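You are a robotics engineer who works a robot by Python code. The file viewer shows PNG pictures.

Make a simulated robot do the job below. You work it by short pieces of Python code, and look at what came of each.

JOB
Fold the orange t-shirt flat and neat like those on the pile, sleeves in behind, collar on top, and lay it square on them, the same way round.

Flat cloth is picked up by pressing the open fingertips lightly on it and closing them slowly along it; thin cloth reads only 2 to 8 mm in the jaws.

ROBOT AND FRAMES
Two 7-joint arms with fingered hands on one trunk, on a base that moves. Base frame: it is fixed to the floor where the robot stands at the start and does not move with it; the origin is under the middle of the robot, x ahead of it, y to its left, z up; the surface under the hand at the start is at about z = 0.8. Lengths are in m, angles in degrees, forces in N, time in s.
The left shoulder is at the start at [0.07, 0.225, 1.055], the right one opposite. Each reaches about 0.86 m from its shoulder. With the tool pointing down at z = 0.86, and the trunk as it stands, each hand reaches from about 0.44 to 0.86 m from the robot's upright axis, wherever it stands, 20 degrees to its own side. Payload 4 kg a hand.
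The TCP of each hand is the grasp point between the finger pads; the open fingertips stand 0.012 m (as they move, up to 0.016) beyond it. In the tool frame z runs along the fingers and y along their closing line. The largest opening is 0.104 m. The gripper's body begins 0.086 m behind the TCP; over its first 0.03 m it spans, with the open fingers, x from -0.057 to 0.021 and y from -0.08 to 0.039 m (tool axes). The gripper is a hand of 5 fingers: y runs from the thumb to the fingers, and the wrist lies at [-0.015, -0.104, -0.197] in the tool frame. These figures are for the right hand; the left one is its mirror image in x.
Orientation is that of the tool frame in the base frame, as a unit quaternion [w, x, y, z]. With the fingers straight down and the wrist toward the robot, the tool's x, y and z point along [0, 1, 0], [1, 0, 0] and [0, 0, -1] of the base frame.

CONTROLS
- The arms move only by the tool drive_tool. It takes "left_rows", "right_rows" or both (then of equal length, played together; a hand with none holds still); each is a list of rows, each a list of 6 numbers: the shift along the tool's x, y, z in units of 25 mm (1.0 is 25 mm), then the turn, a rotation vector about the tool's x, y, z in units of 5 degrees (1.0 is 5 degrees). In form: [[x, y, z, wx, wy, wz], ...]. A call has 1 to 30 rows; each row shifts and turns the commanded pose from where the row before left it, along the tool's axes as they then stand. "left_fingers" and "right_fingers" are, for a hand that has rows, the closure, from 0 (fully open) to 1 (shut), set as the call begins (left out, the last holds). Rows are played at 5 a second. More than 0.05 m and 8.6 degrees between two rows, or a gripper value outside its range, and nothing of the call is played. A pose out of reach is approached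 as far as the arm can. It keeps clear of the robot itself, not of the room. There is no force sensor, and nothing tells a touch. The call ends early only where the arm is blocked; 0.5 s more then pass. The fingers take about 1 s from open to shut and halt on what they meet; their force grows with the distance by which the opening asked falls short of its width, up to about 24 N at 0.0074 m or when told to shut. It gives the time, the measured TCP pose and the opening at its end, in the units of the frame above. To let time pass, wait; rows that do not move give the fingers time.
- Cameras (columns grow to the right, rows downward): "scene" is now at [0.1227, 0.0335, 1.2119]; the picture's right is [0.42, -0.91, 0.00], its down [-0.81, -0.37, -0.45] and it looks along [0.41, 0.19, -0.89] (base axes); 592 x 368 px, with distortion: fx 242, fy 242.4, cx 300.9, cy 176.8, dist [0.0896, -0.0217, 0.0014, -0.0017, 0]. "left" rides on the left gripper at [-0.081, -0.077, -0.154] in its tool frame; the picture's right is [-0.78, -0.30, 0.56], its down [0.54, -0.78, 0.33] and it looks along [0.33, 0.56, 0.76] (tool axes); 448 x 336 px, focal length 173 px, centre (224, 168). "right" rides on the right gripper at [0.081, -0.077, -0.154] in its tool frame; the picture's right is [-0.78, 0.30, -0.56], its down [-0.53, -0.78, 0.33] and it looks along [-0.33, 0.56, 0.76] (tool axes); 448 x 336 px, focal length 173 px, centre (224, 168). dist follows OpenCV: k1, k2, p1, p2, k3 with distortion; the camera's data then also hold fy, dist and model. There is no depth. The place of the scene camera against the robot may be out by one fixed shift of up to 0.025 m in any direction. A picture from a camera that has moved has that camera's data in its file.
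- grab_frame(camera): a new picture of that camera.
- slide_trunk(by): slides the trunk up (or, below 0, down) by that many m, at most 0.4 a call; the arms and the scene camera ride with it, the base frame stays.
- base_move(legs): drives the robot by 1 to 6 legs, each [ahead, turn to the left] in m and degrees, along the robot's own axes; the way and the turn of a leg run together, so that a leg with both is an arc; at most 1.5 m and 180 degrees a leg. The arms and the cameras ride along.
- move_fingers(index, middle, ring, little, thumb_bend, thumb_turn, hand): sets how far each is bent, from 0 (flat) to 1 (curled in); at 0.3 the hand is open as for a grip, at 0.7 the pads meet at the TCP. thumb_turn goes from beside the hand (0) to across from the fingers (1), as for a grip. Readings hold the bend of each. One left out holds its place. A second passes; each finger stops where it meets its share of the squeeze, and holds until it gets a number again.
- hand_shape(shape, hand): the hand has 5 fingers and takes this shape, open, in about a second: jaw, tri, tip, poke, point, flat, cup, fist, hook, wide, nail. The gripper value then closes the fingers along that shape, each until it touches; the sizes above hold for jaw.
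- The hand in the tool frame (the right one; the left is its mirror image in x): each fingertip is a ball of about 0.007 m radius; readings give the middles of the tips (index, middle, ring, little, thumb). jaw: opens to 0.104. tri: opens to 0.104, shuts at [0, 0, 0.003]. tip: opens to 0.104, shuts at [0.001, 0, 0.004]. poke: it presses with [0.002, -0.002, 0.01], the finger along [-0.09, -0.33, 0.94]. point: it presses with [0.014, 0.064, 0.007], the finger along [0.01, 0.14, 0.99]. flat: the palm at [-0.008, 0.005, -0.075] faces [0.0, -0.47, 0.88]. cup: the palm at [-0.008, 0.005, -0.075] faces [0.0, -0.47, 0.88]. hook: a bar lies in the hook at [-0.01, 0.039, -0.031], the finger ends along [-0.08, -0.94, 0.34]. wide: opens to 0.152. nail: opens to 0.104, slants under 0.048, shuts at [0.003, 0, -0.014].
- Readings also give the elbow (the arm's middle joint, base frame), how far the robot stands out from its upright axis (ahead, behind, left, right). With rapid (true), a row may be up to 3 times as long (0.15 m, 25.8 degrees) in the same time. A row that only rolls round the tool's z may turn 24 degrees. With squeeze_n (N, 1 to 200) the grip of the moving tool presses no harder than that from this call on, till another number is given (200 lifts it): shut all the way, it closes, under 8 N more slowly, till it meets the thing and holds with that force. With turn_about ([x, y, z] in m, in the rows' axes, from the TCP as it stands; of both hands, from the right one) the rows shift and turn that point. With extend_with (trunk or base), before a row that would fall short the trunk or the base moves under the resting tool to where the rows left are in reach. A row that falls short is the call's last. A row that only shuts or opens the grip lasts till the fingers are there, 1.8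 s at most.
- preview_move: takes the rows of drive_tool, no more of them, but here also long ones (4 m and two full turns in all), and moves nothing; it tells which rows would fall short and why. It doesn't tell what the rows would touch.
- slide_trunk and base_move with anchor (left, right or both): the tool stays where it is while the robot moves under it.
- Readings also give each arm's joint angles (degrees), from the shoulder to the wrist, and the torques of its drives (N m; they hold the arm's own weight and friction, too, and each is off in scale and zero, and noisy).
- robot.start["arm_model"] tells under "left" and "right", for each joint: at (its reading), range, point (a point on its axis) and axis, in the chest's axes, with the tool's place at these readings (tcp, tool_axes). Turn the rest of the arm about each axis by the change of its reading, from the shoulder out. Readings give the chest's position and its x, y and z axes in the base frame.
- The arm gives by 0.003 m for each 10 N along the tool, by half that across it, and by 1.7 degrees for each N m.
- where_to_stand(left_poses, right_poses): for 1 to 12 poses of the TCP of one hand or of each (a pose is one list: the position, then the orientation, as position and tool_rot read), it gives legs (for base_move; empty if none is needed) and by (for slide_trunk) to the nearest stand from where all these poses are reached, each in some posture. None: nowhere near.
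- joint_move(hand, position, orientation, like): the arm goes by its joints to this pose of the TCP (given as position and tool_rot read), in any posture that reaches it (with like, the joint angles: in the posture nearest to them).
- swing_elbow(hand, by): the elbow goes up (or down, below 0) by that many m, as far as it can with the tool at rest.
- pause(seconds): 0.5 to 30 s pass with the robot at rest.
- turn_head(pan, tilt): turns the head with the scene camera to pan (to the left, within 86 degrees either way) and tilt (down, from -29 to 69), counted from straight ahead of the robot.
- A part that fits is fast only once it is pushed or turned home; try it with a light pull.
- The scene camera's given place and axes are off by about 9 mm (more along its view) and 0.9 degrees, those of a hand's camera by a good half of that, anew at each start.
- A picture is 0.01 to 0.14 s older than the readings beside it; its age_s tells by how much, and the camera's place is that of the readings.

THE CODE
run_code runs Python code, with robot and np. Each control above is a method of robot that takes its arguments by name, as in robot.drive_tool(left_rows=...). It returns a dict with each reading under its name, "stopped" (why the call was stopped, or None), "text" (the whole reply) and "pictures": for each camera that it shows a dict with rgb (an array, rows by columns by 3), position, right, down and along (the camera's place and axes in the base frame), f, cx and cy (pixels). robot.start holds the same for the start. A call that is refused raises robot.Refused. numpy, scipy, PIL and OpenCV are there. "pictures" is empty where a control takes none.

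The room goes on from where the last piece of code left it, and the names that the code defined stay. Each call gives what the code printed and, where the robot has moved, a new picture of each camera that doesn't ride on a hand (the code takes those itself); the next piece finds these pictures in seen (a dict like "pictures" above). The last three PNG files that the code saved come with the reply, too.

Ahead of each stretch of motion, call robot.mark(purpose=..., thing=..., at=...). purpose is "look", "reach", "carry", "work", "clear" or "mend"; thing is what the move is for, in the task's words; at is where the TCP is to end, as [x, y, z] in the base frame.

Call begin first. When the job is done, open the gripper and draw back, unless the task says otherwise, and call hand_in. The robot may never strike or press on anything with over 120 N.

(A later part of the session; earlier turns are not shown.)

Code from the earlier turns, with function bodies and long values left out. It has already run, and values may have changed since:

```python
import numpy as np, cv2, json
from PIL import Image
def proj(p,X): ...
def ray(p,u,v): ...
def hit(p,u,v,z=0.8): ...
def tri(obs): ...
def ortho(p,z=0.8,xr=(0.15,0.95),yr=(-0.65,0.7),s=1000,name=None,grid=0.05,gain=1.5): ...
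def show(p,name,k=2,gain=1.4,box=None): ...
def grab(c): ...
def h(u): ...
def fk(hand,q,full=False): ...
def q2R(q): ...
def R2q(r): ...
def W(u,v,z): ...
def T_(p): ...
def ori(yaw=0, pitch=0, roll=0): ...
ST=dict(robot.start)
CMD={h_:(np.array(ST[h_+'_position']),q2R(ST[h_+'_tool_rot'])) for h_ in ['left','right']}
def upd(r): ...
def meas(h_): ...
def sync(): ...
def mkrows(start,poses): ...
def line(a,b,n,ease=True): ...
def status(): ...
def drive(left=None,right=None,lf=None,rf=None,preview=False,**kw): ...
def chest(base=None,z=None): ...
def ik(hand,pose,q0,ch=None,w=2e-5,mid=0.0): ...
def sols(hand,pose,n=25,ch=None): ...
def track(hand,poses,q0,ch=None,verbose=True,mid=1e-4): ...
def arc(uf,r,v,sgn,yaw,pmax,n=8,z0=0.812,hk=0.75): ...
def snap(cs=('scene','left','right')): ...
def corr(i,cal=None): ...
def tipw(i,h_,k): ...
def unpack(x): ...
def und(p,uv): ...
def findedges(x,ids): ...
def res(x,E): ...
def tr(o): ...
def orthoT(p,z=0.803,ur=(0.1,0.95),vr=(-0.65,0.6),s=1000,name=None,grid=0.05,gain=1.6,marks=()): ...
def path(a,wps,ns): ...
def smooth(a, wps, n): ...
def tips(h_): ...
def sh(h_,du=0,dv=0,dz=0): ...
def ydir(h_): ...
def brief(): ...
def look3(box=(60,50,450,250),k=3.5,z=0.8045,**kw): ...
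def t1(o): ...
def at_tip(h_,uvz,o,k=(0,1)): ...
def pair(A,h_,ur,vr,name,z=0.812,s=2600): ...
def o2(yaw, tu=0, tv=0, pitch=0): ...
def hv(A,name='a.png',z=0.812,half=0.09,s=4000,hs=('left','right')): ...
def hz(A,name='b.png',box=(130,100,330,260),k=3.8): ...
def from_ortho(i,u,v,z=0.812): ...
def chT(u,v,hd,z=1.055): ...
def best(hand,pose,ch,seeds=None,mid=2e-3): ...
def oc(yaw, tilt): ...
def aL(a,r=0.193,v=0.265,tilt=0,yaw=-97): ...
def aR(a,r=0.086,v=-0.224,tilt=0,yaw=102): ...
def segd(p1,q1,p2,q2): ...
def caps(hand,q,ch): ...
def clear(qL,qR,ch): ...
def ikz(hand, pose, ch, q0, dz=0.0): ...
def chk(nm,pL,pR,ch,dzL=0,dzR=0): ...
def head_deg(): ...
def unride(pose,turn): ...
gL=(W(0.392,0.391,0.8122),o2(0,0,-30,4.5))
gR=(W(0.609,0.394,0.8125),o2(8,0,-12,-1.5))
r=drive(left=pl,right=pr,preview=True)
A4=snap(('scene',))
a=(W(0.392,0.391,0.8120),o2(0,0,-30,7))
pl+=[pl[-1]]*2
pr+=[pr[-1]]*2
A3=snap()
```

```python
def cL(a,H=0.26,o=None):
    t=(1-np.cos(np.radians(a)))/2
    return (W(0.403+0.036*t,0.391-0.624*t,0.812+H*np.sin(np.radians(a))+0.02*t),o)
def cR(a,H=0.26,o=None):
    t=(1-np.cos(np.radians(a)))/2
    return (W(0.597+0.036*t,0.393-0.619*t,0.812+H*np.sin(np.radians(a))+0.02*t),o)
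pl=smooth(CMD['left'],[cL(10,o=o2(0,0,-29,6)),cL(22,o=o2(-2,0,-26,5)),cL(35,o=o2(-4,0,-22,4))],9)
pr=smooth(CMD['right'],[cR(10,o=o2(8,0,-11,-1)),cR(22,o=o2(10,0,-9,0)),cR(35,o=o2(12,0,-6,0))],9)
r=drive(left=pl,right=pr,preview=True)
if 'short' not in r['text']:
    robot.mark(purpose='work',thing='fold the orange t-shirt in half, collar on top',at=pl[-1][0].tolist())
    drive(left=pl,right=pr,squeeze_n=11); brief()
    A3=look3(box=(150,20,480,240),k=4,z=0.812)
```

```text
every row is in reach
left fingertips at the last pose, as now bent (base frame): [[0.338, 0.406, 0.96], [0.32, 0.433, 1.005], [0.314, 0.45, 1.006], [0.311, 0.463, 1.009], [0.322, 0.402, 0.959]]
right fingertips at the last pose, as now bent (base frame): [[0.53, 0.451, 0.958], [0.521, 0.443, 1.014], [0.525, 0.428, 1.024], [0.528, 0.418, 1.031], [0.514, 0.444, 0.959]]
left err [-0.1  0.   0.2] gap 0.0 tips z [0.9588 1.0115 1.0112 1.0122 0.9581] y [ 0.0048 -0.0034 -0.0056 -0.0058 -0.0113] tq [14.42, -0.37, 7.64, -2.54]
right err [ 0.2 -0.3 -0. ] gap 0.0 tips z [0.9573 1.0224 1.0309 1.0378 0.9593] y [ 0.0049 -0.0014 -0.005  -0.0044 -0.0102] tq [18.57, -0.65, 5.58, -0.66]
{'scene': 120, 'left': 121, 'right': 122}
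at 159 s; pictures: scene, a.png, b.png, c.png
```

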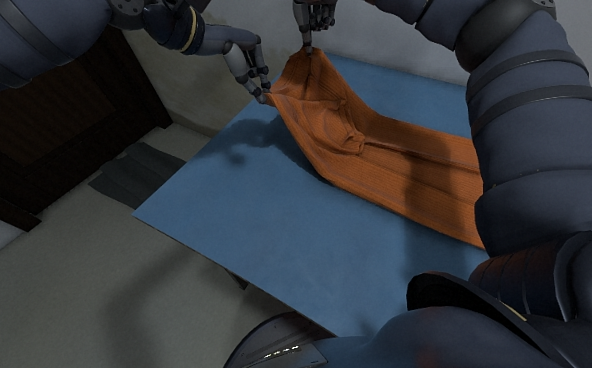

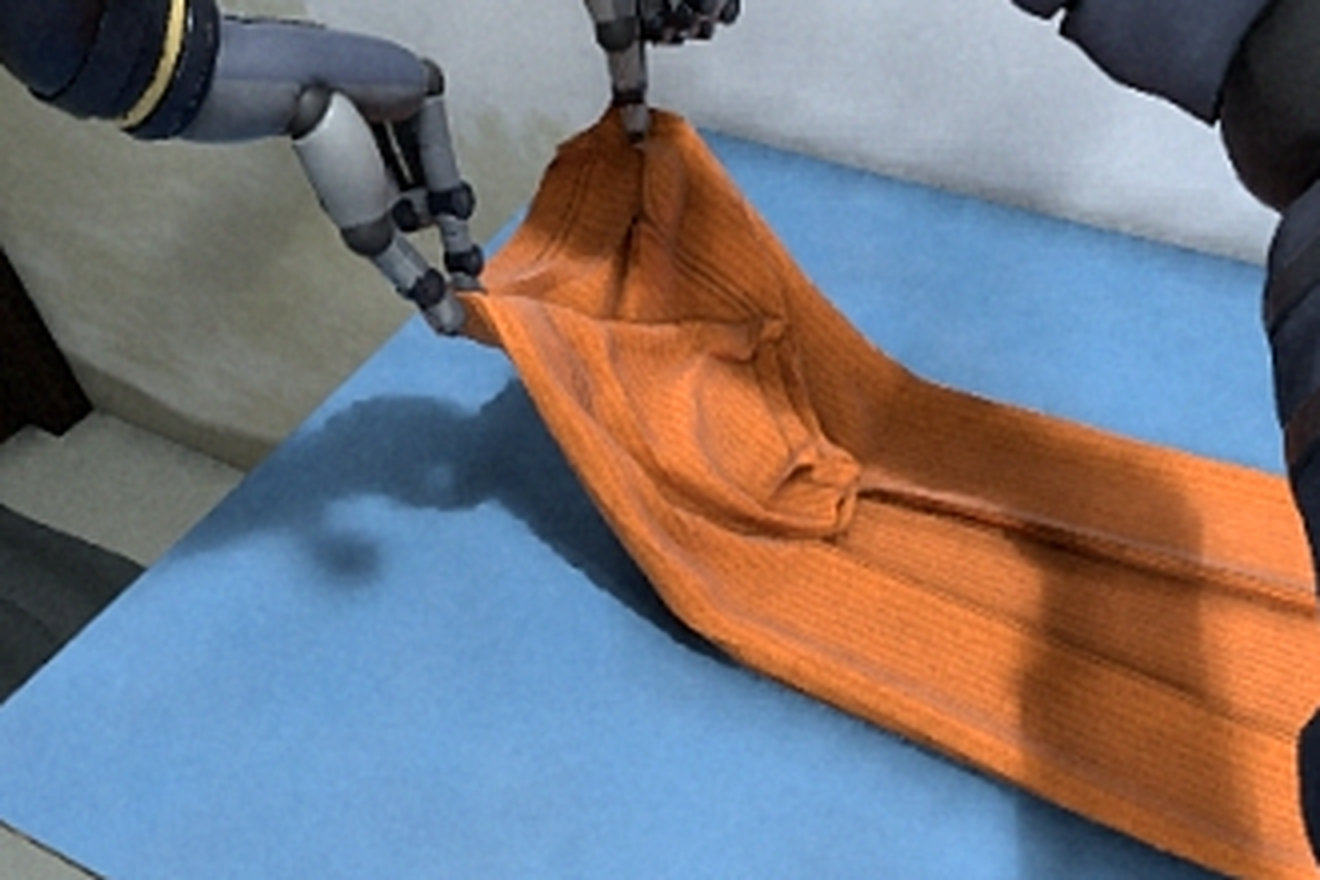

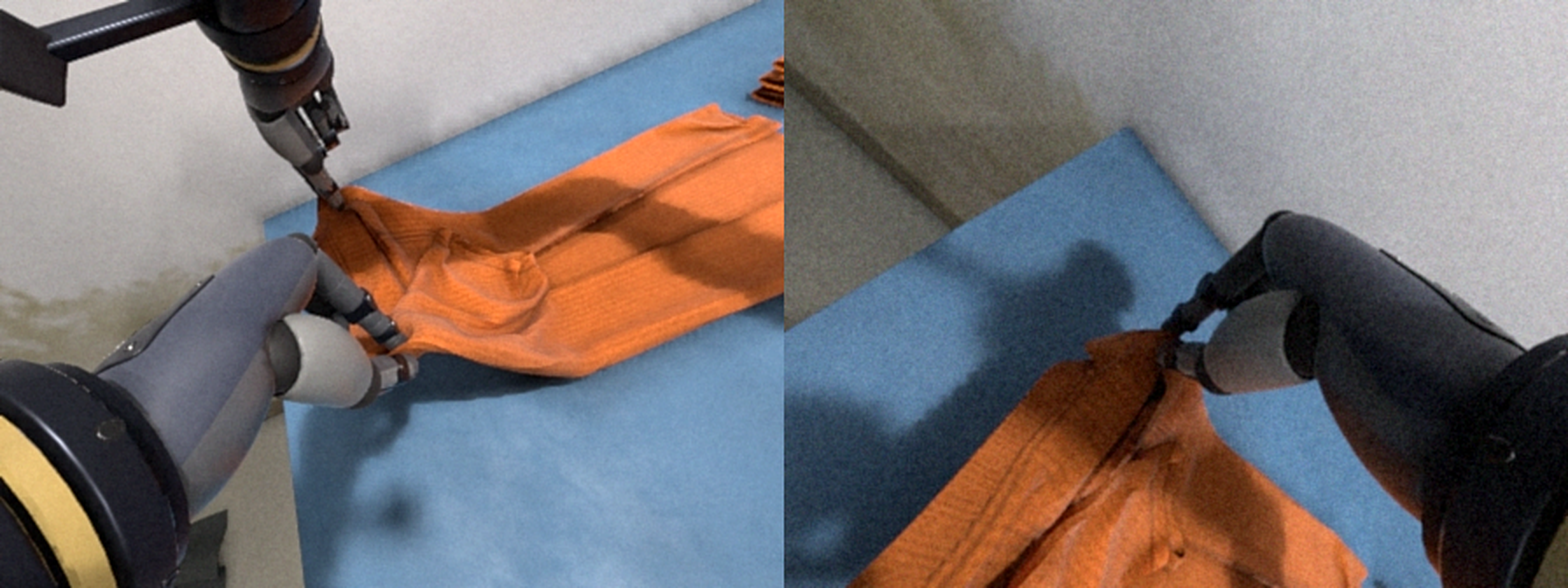

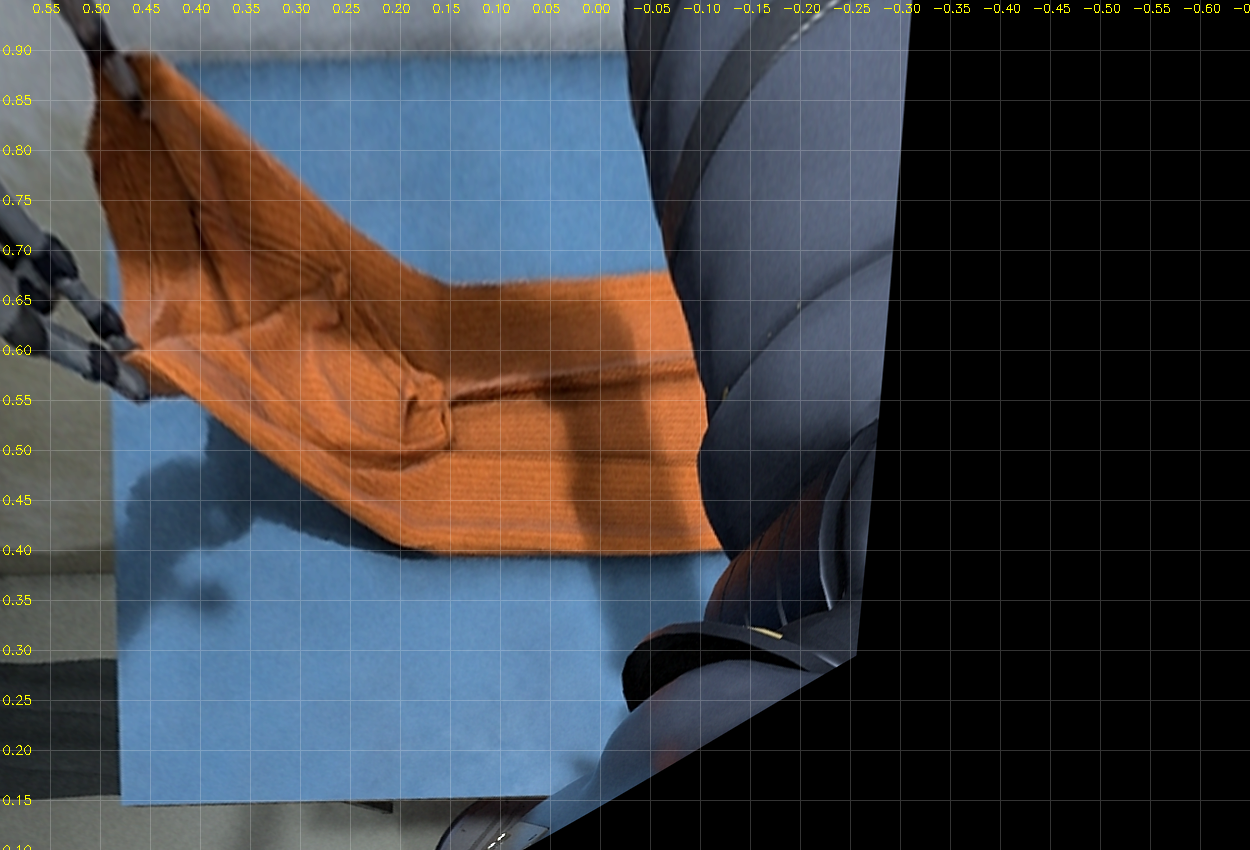

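```python
def cL(a,H=0.262,o=None,w=0.011):
    t=(1-np.cos(np.radians(a)))/2
    return (W(0.403-w+0.036*t,0.391-0.624*t,0.812+H*np.sin(np.radians(a))+0.02*t),o)
def cR(a,H=0.262,o=None,w=0.011):
    t=(1-np.cos(np.radians(a)))/2
    return (W(0.597+w+0.036*t,0.393-0.619*t,0.812+H*np.sin(np.radians(a))+0.02*t),o)
apL=cL(84,o=o2(-10,0,-14,2)); apR=cR(84,o=o2(20,0,8,0))
eL=(W(0.428,-0.233,0.835),o2(-28,0,10)); eR=(W(0.644,-0.226,0.835),o2(25,0,24))
for H in [49.6,25,0,-4]: chk(f'apex H{H}',apL,apR,chT(-0.022,0.022,H))
for H in [0,-4]: chk(f'end H{H}',eL,eR,chT(-0.022,0.022,H))
pl=smooth(CMD['left'],[cL(52,o=o2(-6,0,-19,3),w=0.007),cL(68,o=o2(-8,0,-16,2)),apL],14)
pr=smooth(CMD['right'],[cR(52,o=o2(15,0,-1,0),w=0.007),cR(68,o=o2(18,0,4,0)),apR],14)
r=drive(left=pl,right=pr,preview=True)
```

```text
apex H49.6             L [107.  -9. -69.  86.  88. -69.  47.] 0.0  R [ 167.   73. -140.  107.   85.  -82.   58.] 0.0  clear 0.092
apex H25               L [108.  18. -71. 107.  84. -76.  64.] 0.0  R [114.  41. -87.  88.  80. -80.  55.] 0.0  clear 0.092
apex H0                L [115.  49. -74. 125.  89. -83.  76.] 0.0  R [108.   2. -79.  57.  80. -74.  40.] 0.0  clear 0.092
apex H-4               L [118.  54. -75. 128.  90. -84.  77.] 0.0  R [108.  -4. -78.  50.  81. -73.  36.] 0.0  clear 0.092
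end H0                 L [ 87. -20. -90.  75.  54. -83.  66.] 0.007  R [ 81.  53. -87.  74. 116. -40. -11.] 0.0  clear 0.07
end H-4                L [ 89. -17. -91.  76.  56. -85.  69.] 0.0  R [ 82.  46. -89.  69. 118. -40. -13.] 0.0  clear 0.057
every row is in reach
left fingertips at the last pose, as now bent (base frame): [[0.383, 0.186, 1.077], [0.37, 0.211, 1.134], [0.367, 0.228, 1.137], [0.365, 0.241, 1.139], [0.367, 0.187, 1.077]]
right fingertips at the last pose, as now bent (base frame): [[0.591, 0.243, 1.078], [0.594, 0.219, 1.139], [0.6, 0.203, 1.144], [0.606, 0.192, 1.147], [0.58, 0.232, 1.078]]
at 159 s; pictures: scene
```

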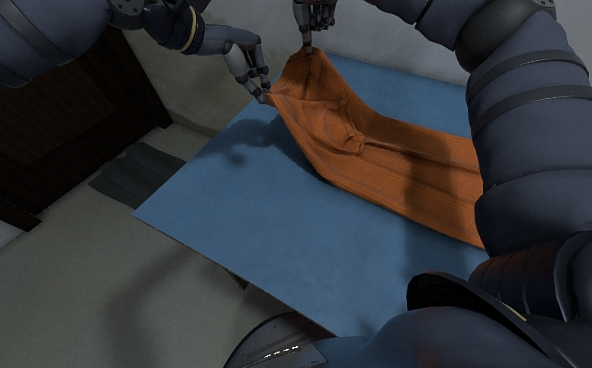

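```python
apL=cL(77,o=o2(-10,0,-14,2)); apR=cR(77,o=o2(20,0,8,0))
for H in [49.6,-4]: chk(f'apex H{H}',apL,apR,chT(-0.022,0.022,H))
pl=smooth(CMD['left'],[cL(50,o=o2(-6,0,-19,3),w=0.007),cL(64,o=o2(-8,0,-16,2)),apL],12)
pr=smooth(CMD['right'],[cR(50,o=o2(15,0,-1,0),w=0.007),cR(64,o=o2(18,0,4,0)),apR],12)
robot.mark(purpose='work',thing='fold the orange t-shirt in half, collar on top',at=pl[-1][0].tolist())
drive(left=pl,right=pr); status()
A3=snap(); show(A3['scene'],'a.png',gain=1.8); show(A3['left'],'b.png',gain=1.8)
```

```text
apex H49.6             L [107.  -4. -71.  88.  90. -67.  43.] 0.0  R [ 149.   70. -122.  105.   82.  -83.   62.] 0.0  clear 0.092
apex H-4               L [125.  62. -84. 130.  93. -79.  71.] 0.0  R [108. -11. -77.  44.  80. -72.  36.] 0.0  clear 0.092
left uvz [0.405  0.1483 1.0752] err mm [-0.9 -0.9  0.2] rot err 0.32 gap 0.0 bend [0.67, 1.0, 1.0, 1.0, 0.7, 1.0]
    q [114.2, -1.9, -79.2, 87.8, 99.1, -59.1, 42.2] tq [10.65, 3.84, 6.88, -4.09, -0.07, 0.94, -0.01]
right uvz [0.6223 0.1521 1.0751] err mm [ 0.3 -1.   0.1] rot err 0.12 gap 0.0 bend [0.67, 1.0, 1.0, 1.0, 0.7, 1.0]
    q [101.9, 71.4, -65.0, 105.3, 70.8, -98.7, 58.4] tq [11.88, -2.6, 5.25, -1.73, -0.56, 0.43, 0.01]
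clock 162.0 stopped None base [-0.0246, 0.0195, 60.7] chest z 1.0547
{'scene': 123, 'left': 124, 'right': 125}
at 162 s; pictures: scene, a.png, b.png
```

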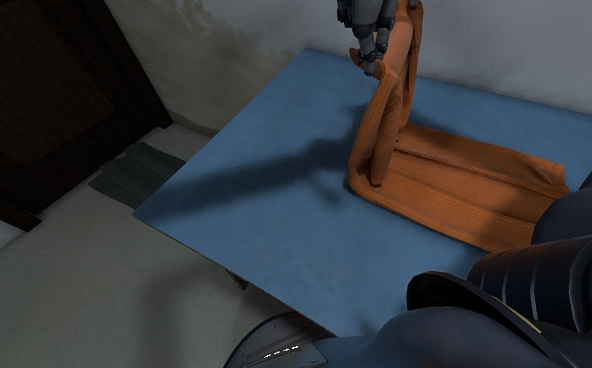

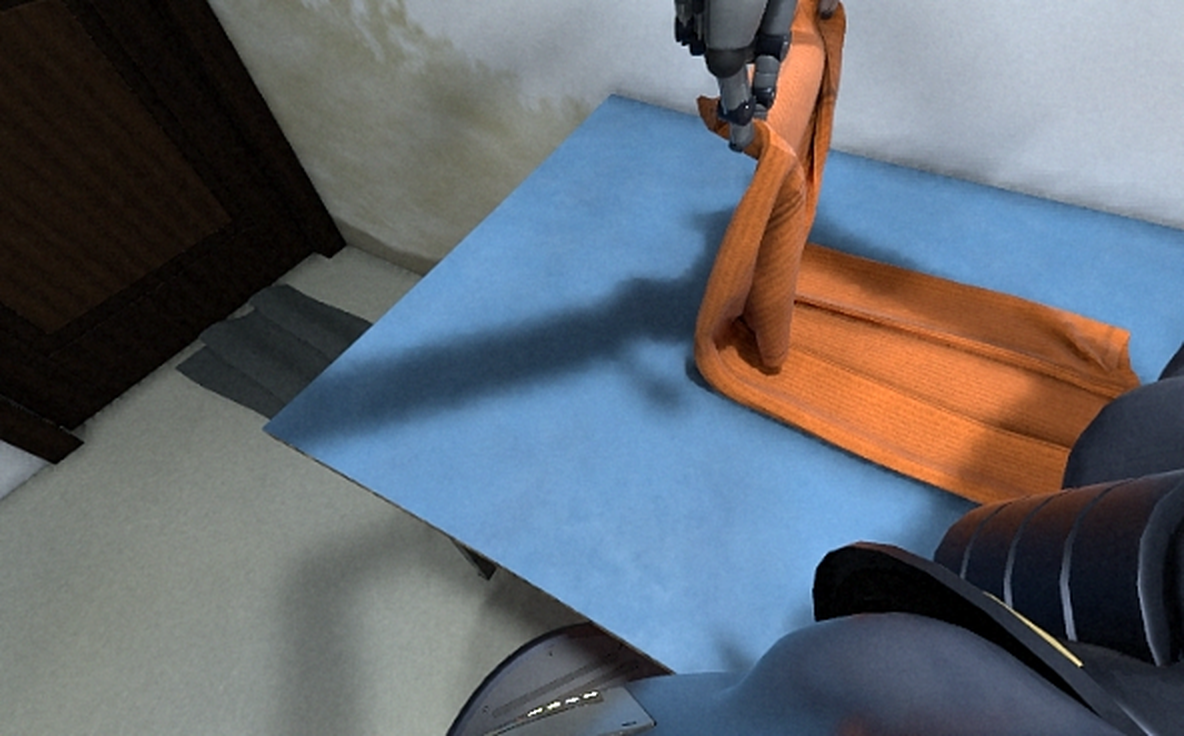

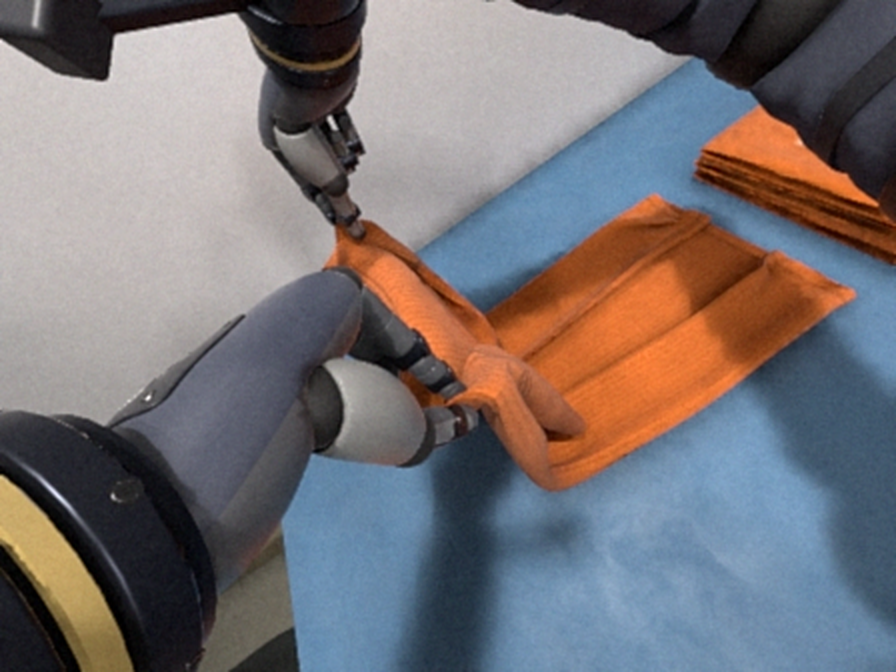

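```python
show(A3['scene'],'a.png',k=5,box=(320,0,480,215),gain=2.2); show(A3['left'],'b.png',k=6,box=(150,95,330,260),gain=2.2); show(A3['right'],'c.png',k=2.5,gain=2.3)
print('tip',t1([(123,386,186),(124,291,217)]),'roll',t1([(123,349,182),(124,277,244)]))
```

```text
tip (array([0.4117, 0.0727, 0.8557]), array([0.0045, 0.0045])) roll (array([0.3808, 0.1322, 0.8644]), array([0.0001, 0.0001]))
at 162 s; pictures: a.png, b.png, c.png
```

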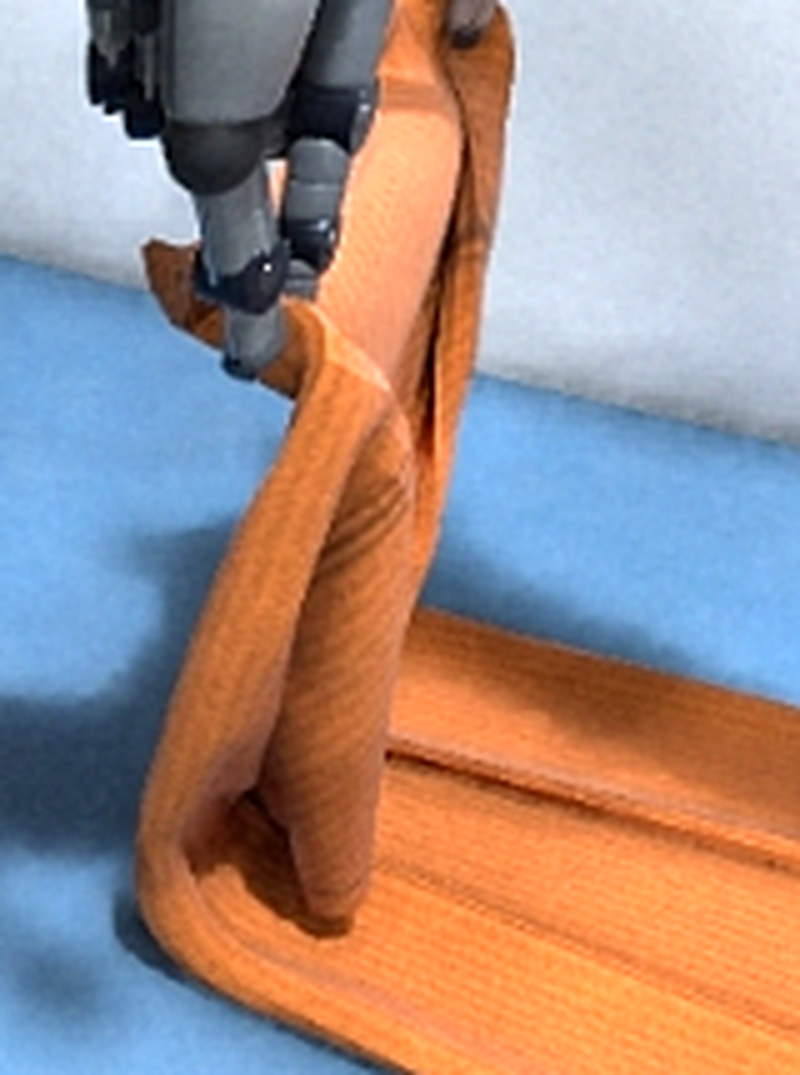

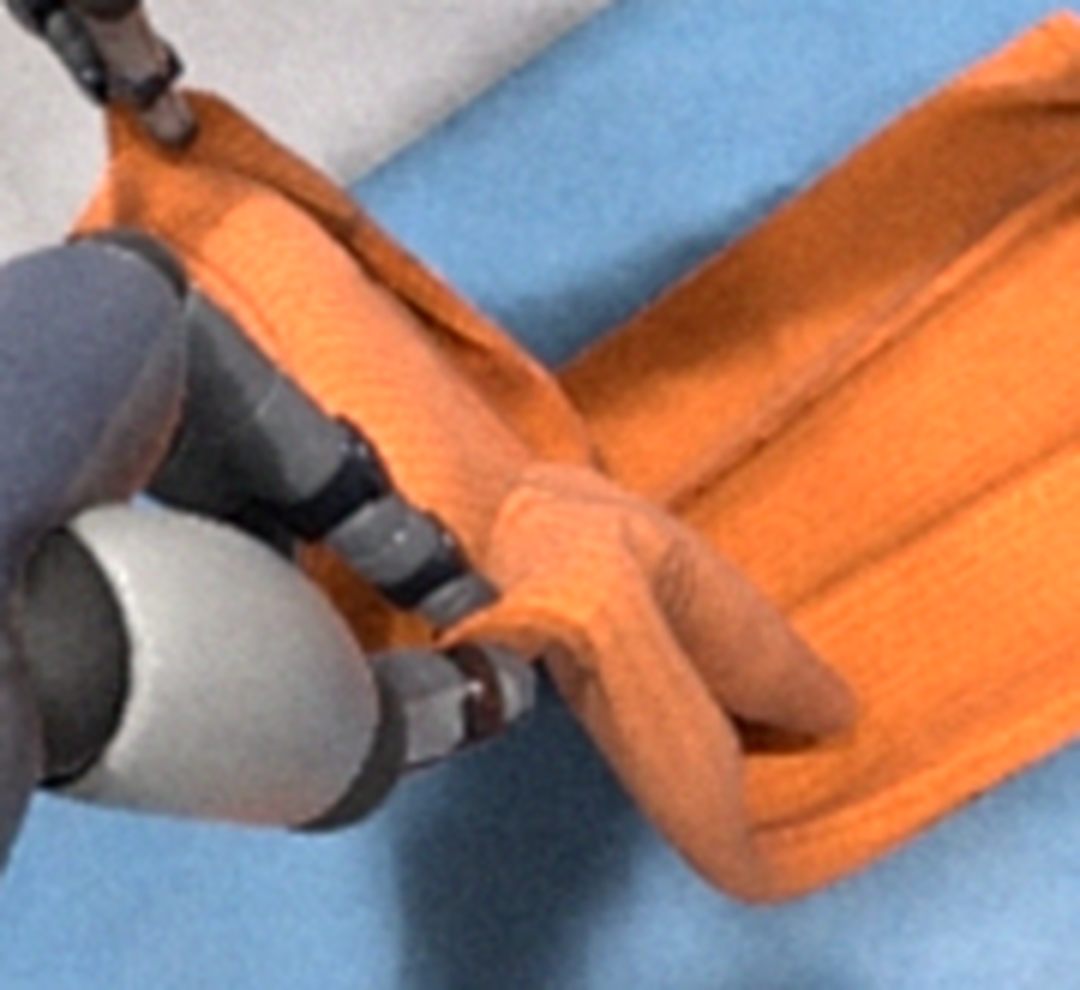

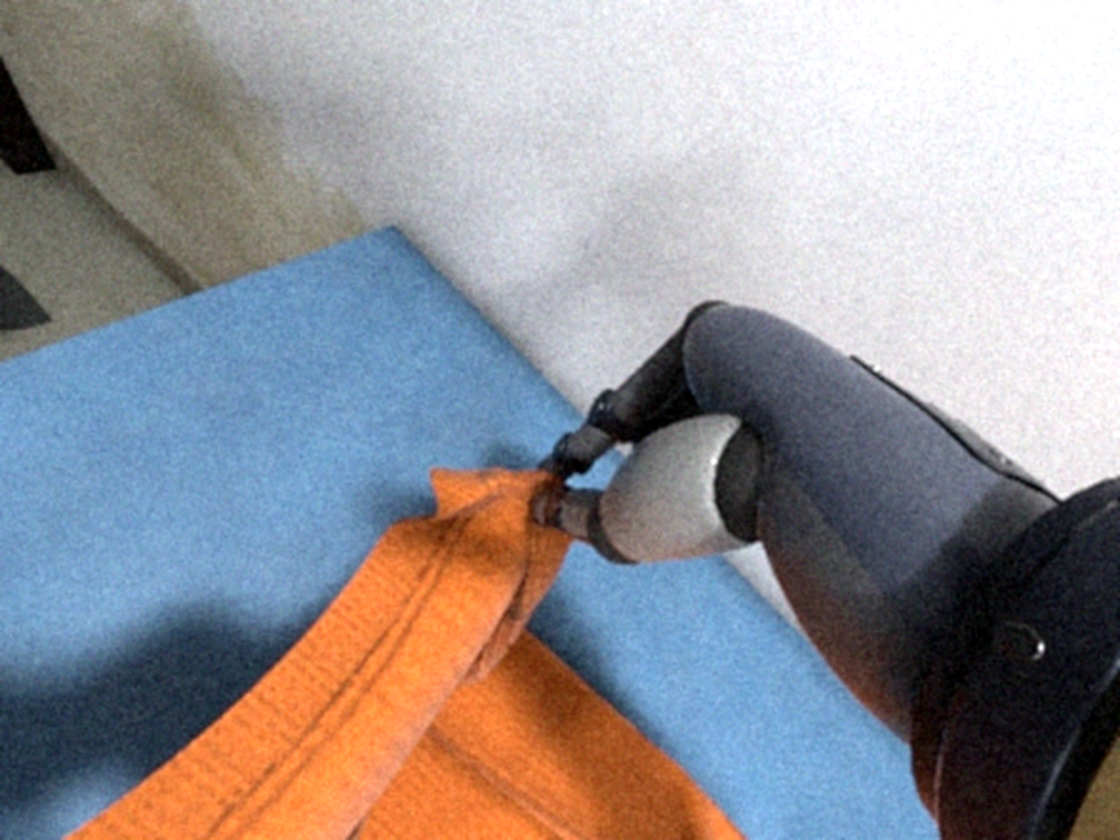

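```python
robot.mark(purpose='work',thing='fold the orange t-shirt in half, collar on top',at=CMD['left'][0].tolist())
r=upd(robot.base_move(legs=[[0,float(-4-head_deg())]],anchor='both')); print(r['stopped']); status(); sync()
upd(robot.turn_head(pan=6,tilt=50)); print(T_(ST['chest position']),head_deg())
A3=snap(); show(A3['scene'],'a.png',k=4,box=(120,0,440,260),gain=2.0); show(A3['left'],'b.png',k=2.5,gain=2); show(A3['right'],'c.png',k=2.5,gain=2.2)
```

```text
None
left uvz [0.4032 0.1564 1.075 ] err mm [-2.8  7.2 -0. ] rot err 0.74 gap 0.0 bend [0.67, 1.0, 1.0, 1.0, 0.7, 1.0]
    q [125.4, 62.1, -84.4, 129.7, 93.9, -78.6, 71.2] tq [6.65, -4.63, 4.82, -5.47, -0.37, 0.63, -0.04]
right uvz [0.6196 0.1641 1.0751] err mm [-2.4 11.   0.1] rot err 0.81 gap 0.0 bend [0.67, 1.0, 1.0, 1.0, 0.7, 1.0]
    q [104.6, -11.9, -68.3, 44.0, 70.4, -76.1, 35.4] tq [19.0, 3.26, 3.61, 0.44, -0.32, 0.74, 0.04]
clock 170.8 stopped None base [-0.0285, 0.0176, 8.3] chest z 1.055
[-0.02191008  0.02252995  1.055     ] -3.0208083874940836
{'scene': 126, 'left': 127, 'right': 128}
at 172 s; pictures: scene, a.png, b.png, c.png
```

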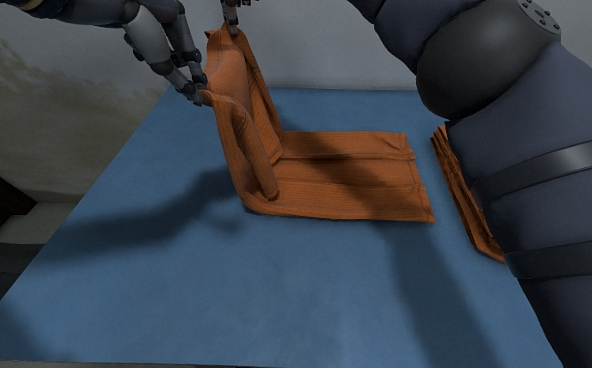

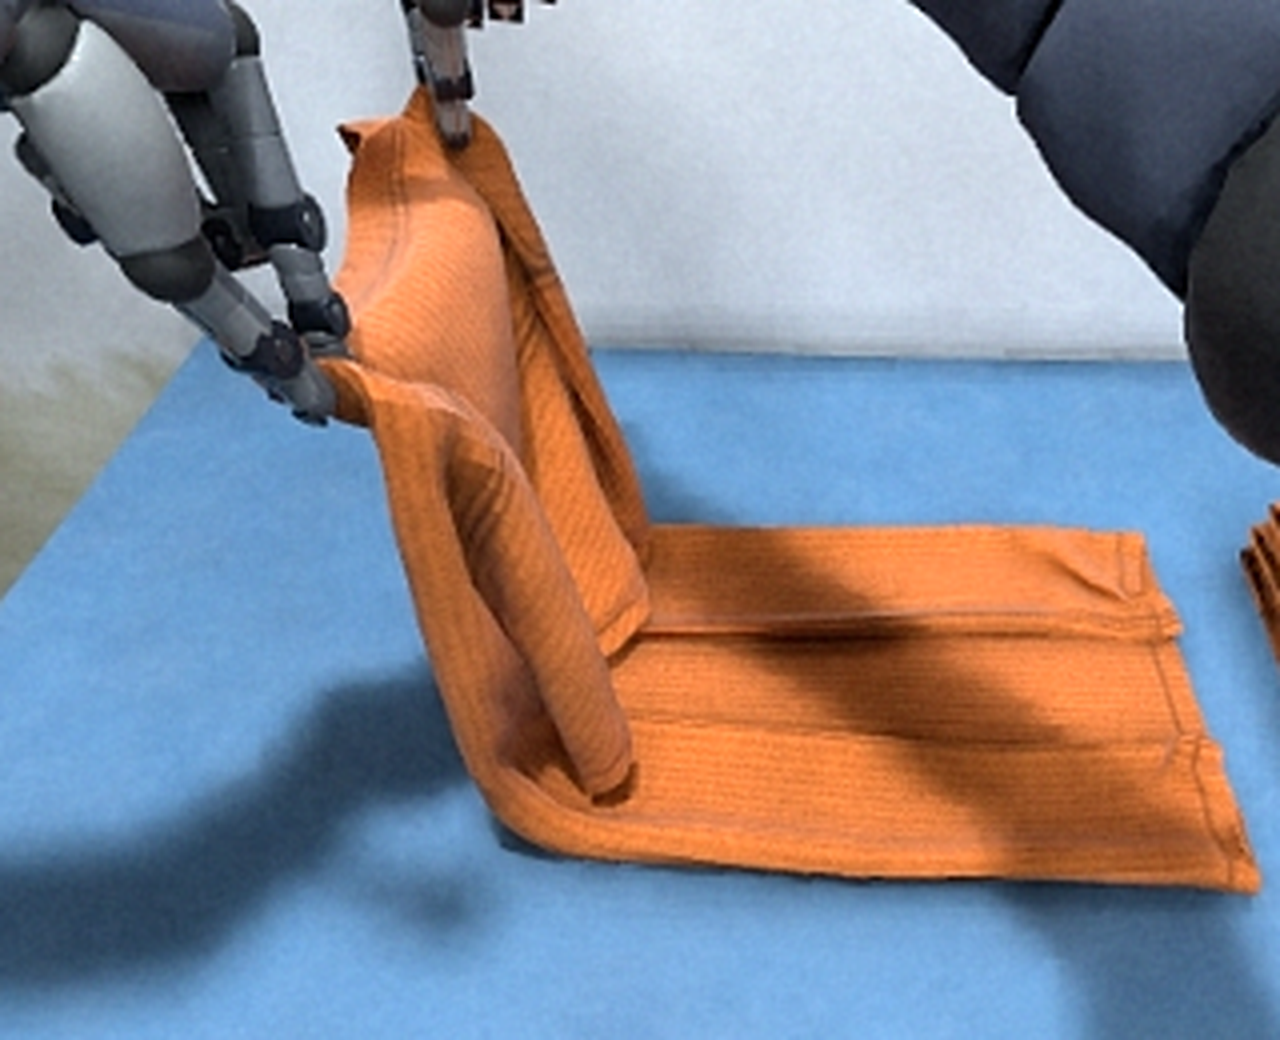

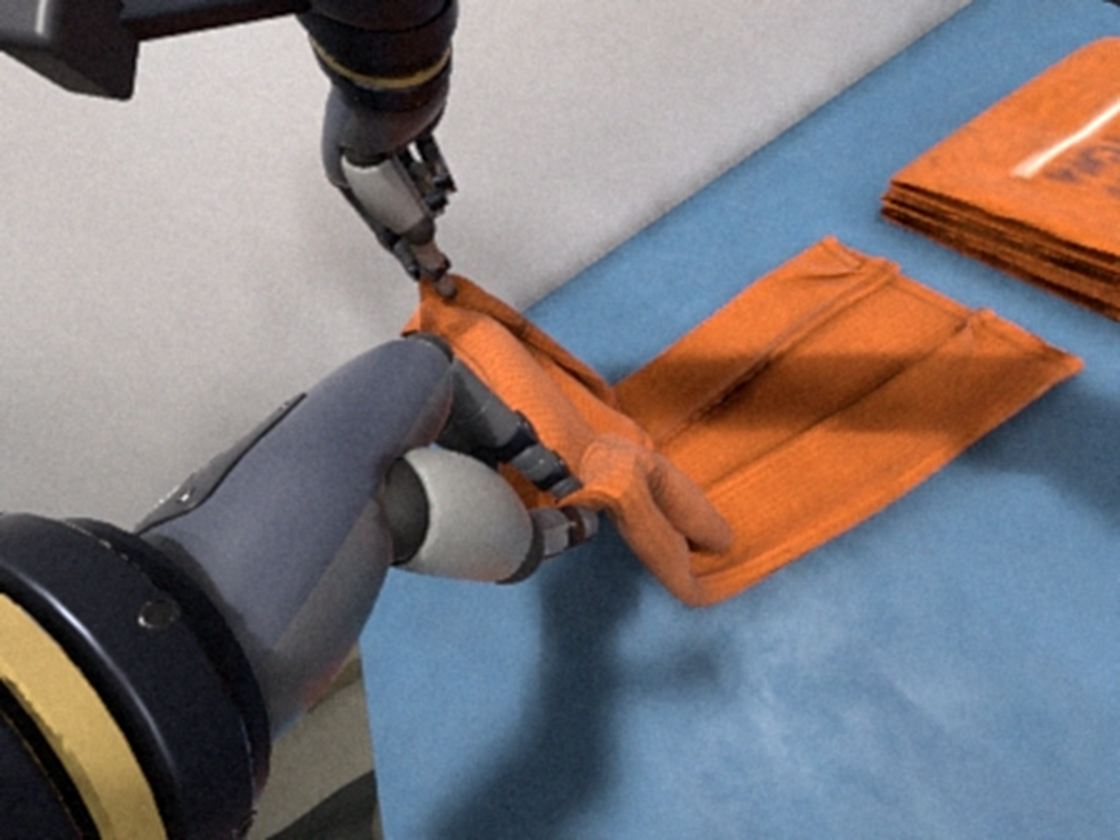

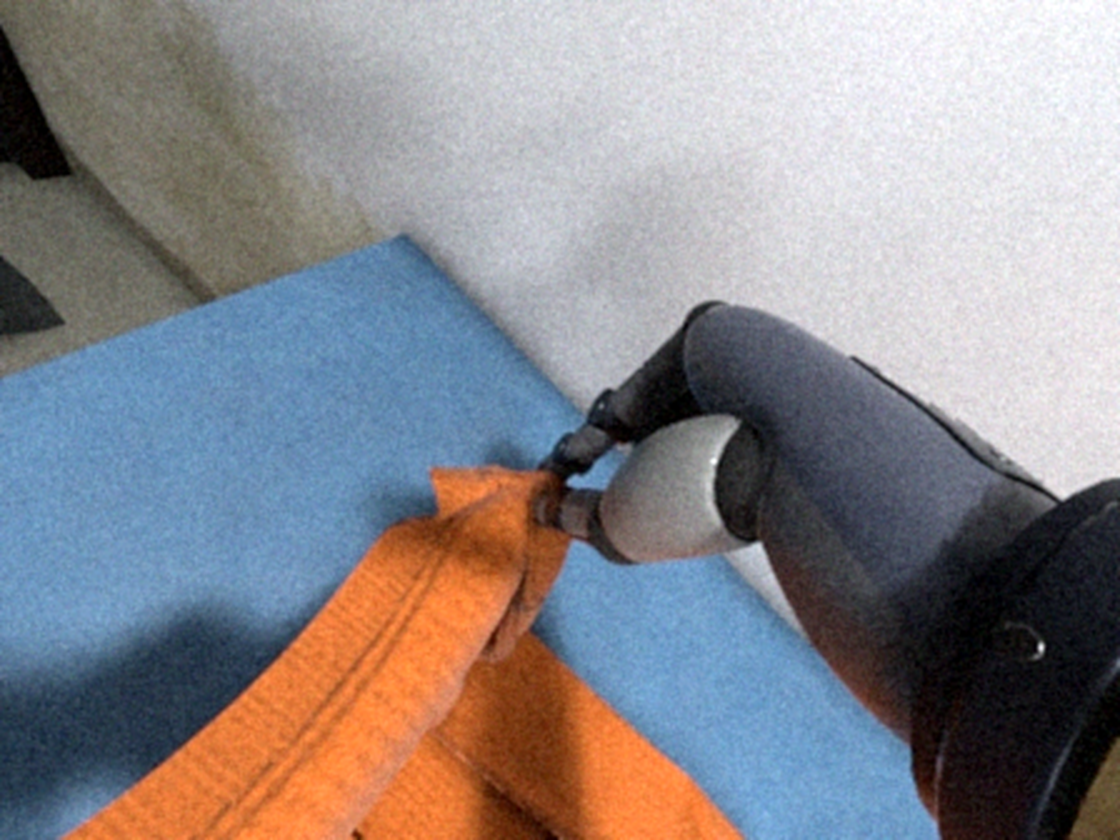

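```python
a=(W(0.475,0.115,1.098),o2(-16,0,-10,2)); b=(W(0.640,0.11,1.088),o2(14,0,10,0))
chk('in',a,b,chT(-0.022,0.022,-3))
pl=smooth(CMD['left'],[(W(0.43,0.14,1.095),o2(-12,0,-12,2)),a],8); pr=line(CMD['right'],b,8)
r=drive(left=pl,right=pr,preview=True)
if 'short' not in r['text']:
    robot.mark(purpose='work',thing='fold the orange t-shirt in half, sleeves inside',at=a[0].tolist())
    drive(left=pl,right=pr); brief()
    A3=snap(); show(A3['scene'],'a.png',k=4,box=(120,0,440,260),gain=2.0); show(A3['left'],'b.png',k=2.5,gain=2)
```

```text
in                     L [118.  49. -81. 113.  90. -79.  59.] 0.0  R [109.  -4. -78.  47.  80. -74.  40.] 0.0  clear 0.047
every row is in reach
left fingertips at the last pose, as now bent (base frame): [[0.448, 0.202, 1.094], [0.437, 0.224, 1.152], [0.436, 0.241, 1.156], [0.435, 0.254, 1.159], [0.432, 0.204, 1.093]]
right fingertips at the last pose, as now bent (base frame): [[0.608, 0.241, 1.085], [0.609, 0.214, 1.145], [0.614, 0.198, 1.149], [0.619, 0.186, 1.152], [0.596, 0.23, 1.084]]
left err [-0.1 -0.4 -0.3] gap 0.0 tips z [1.0928 1.1514 1.155  1.1589 1.0923] y [ 0.0048 -0.0034 -0.0056 -0.0058 -0.0113] tq [9.17, -3.15, 5.91, -4.91]
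right err [-0.3  0.2  0.1] gap 0.0 tips z [1.0842 1.1445 1.1484 1.1518 1.0825] y [ 0.0067 -0.0014 -0.005  -0.0044 -0.008 ] tq [19.7, 2.44, 4.2, -1.65]
{'scene': 129, 'left': 130, 'right': 131}
at 175 s; pictures: scene, a.png, b.png
```

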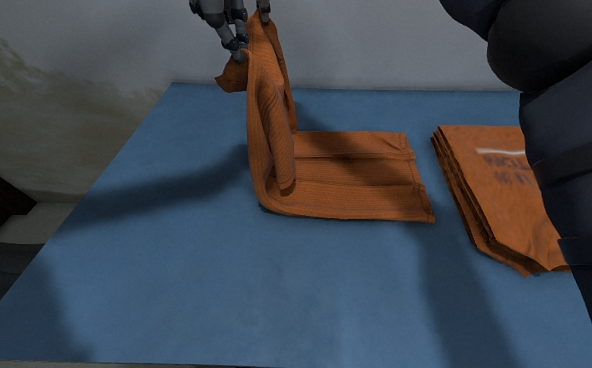

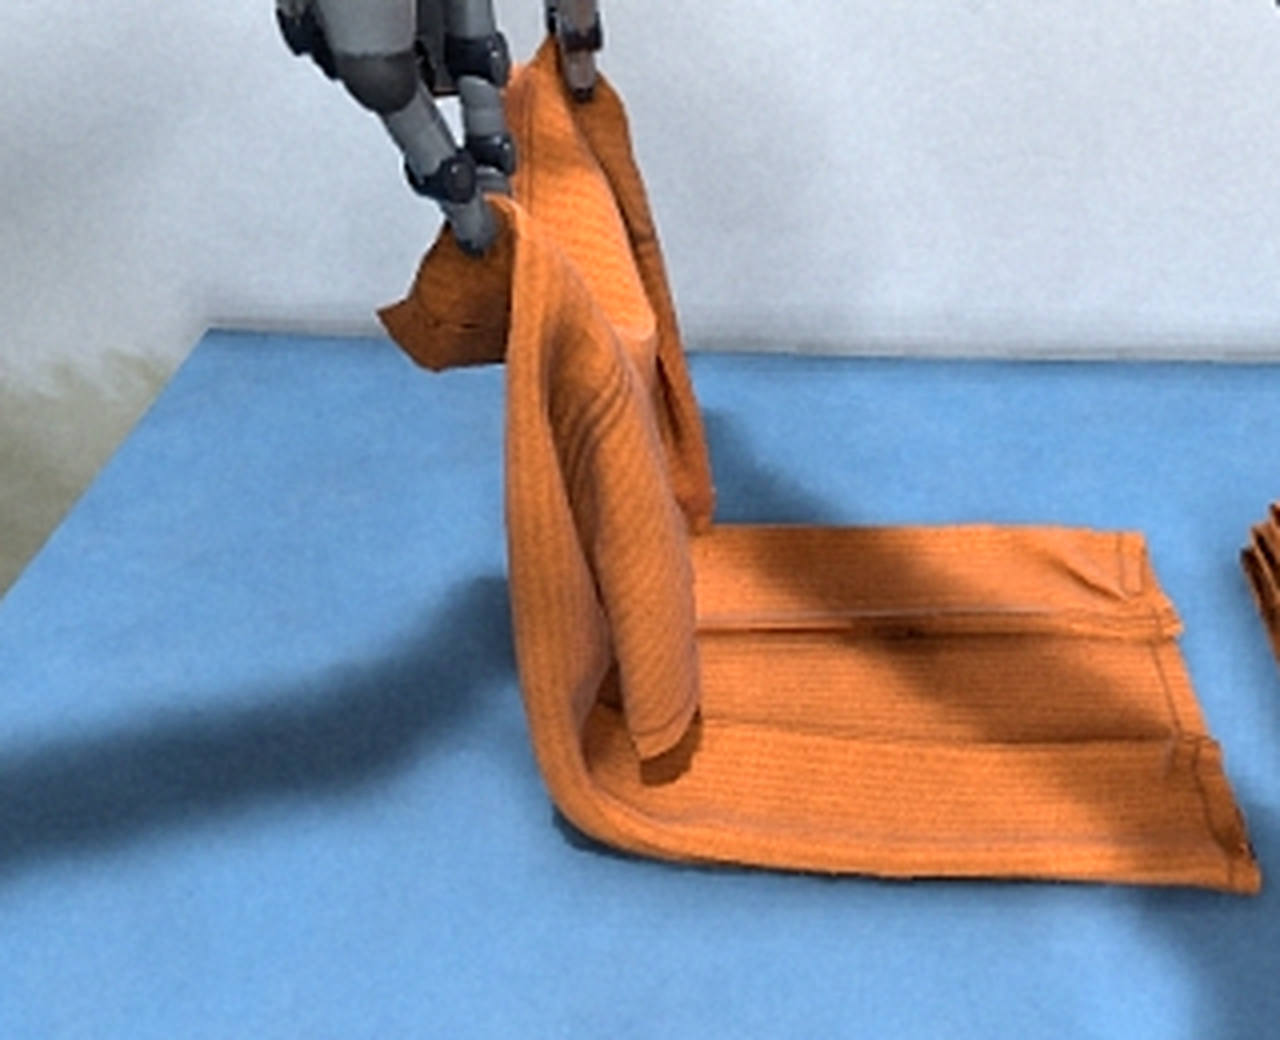

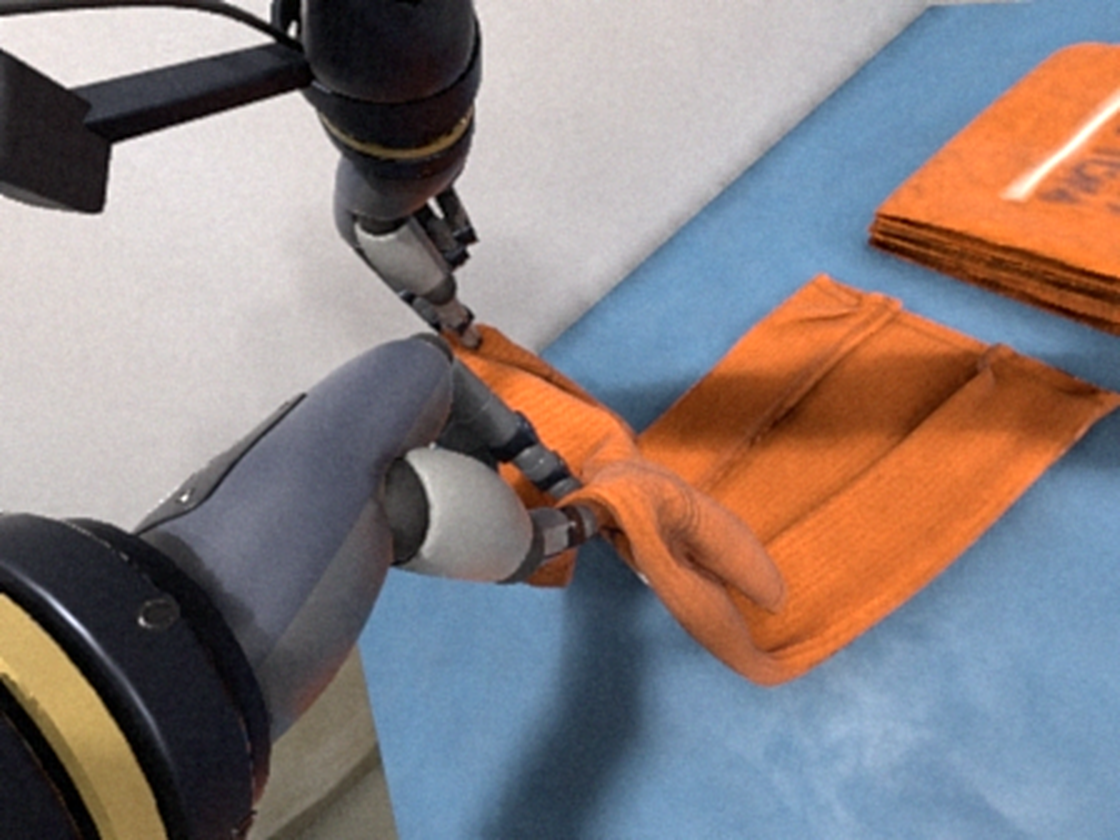

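```python
A=snap()
show(A['scene'],'a.png',k=2.6,gain=1.9)
Image.fromarray(np.hstack([np.clip(A[c]['rgb']*1.9,0,255).astype(np.uint8) for c in ['left','right']])).resize((1568,588),Image.LANCZOS).save('b.png')
orthoT(corr(A['scene']['id']),z=0.806,name='c.png')
status()
print(T_(A['scene']['position']))
```

```text
{'scene': 132, 'left': 133, 'right': 134}
left uvz [0.4749 0.1146 1.0977] err mm [-0.1 -0.4 -0.3] rot err 0.12 gap 0.0 bend [0.67, 1.0, 1.0, 1.0, 0.7, 1.0]
    q [122.5, 48.7, -86.1, 112.7, 91.7, -76.1, 59.4] tq [9.17, -3.15, 5.91, -4.91, -0.34, 0.72, 0.0]
right uvz [0.6397 0.1102 1.0881] err mm [-0.3  0.2  0.1] rot err 0.26 gap 0.0 bend [0.66, 1.0, 1.0, 1.0, 0.7, 1.0]
    q [111.0, -3.7, -82.8, 47.5, 84.9, -71.1, 40.7] tq [19.7, 2.44, 4.2, -1.65, -0.31, 0.72, 0.08]
clock 174.8 stopped None base [-0.0285, 0.0176, 8.3] chest z 1.0548
[0.12931464 0.02504684 1.233     ]
at 176 s; pictures: a.png, b.png, c.png
```

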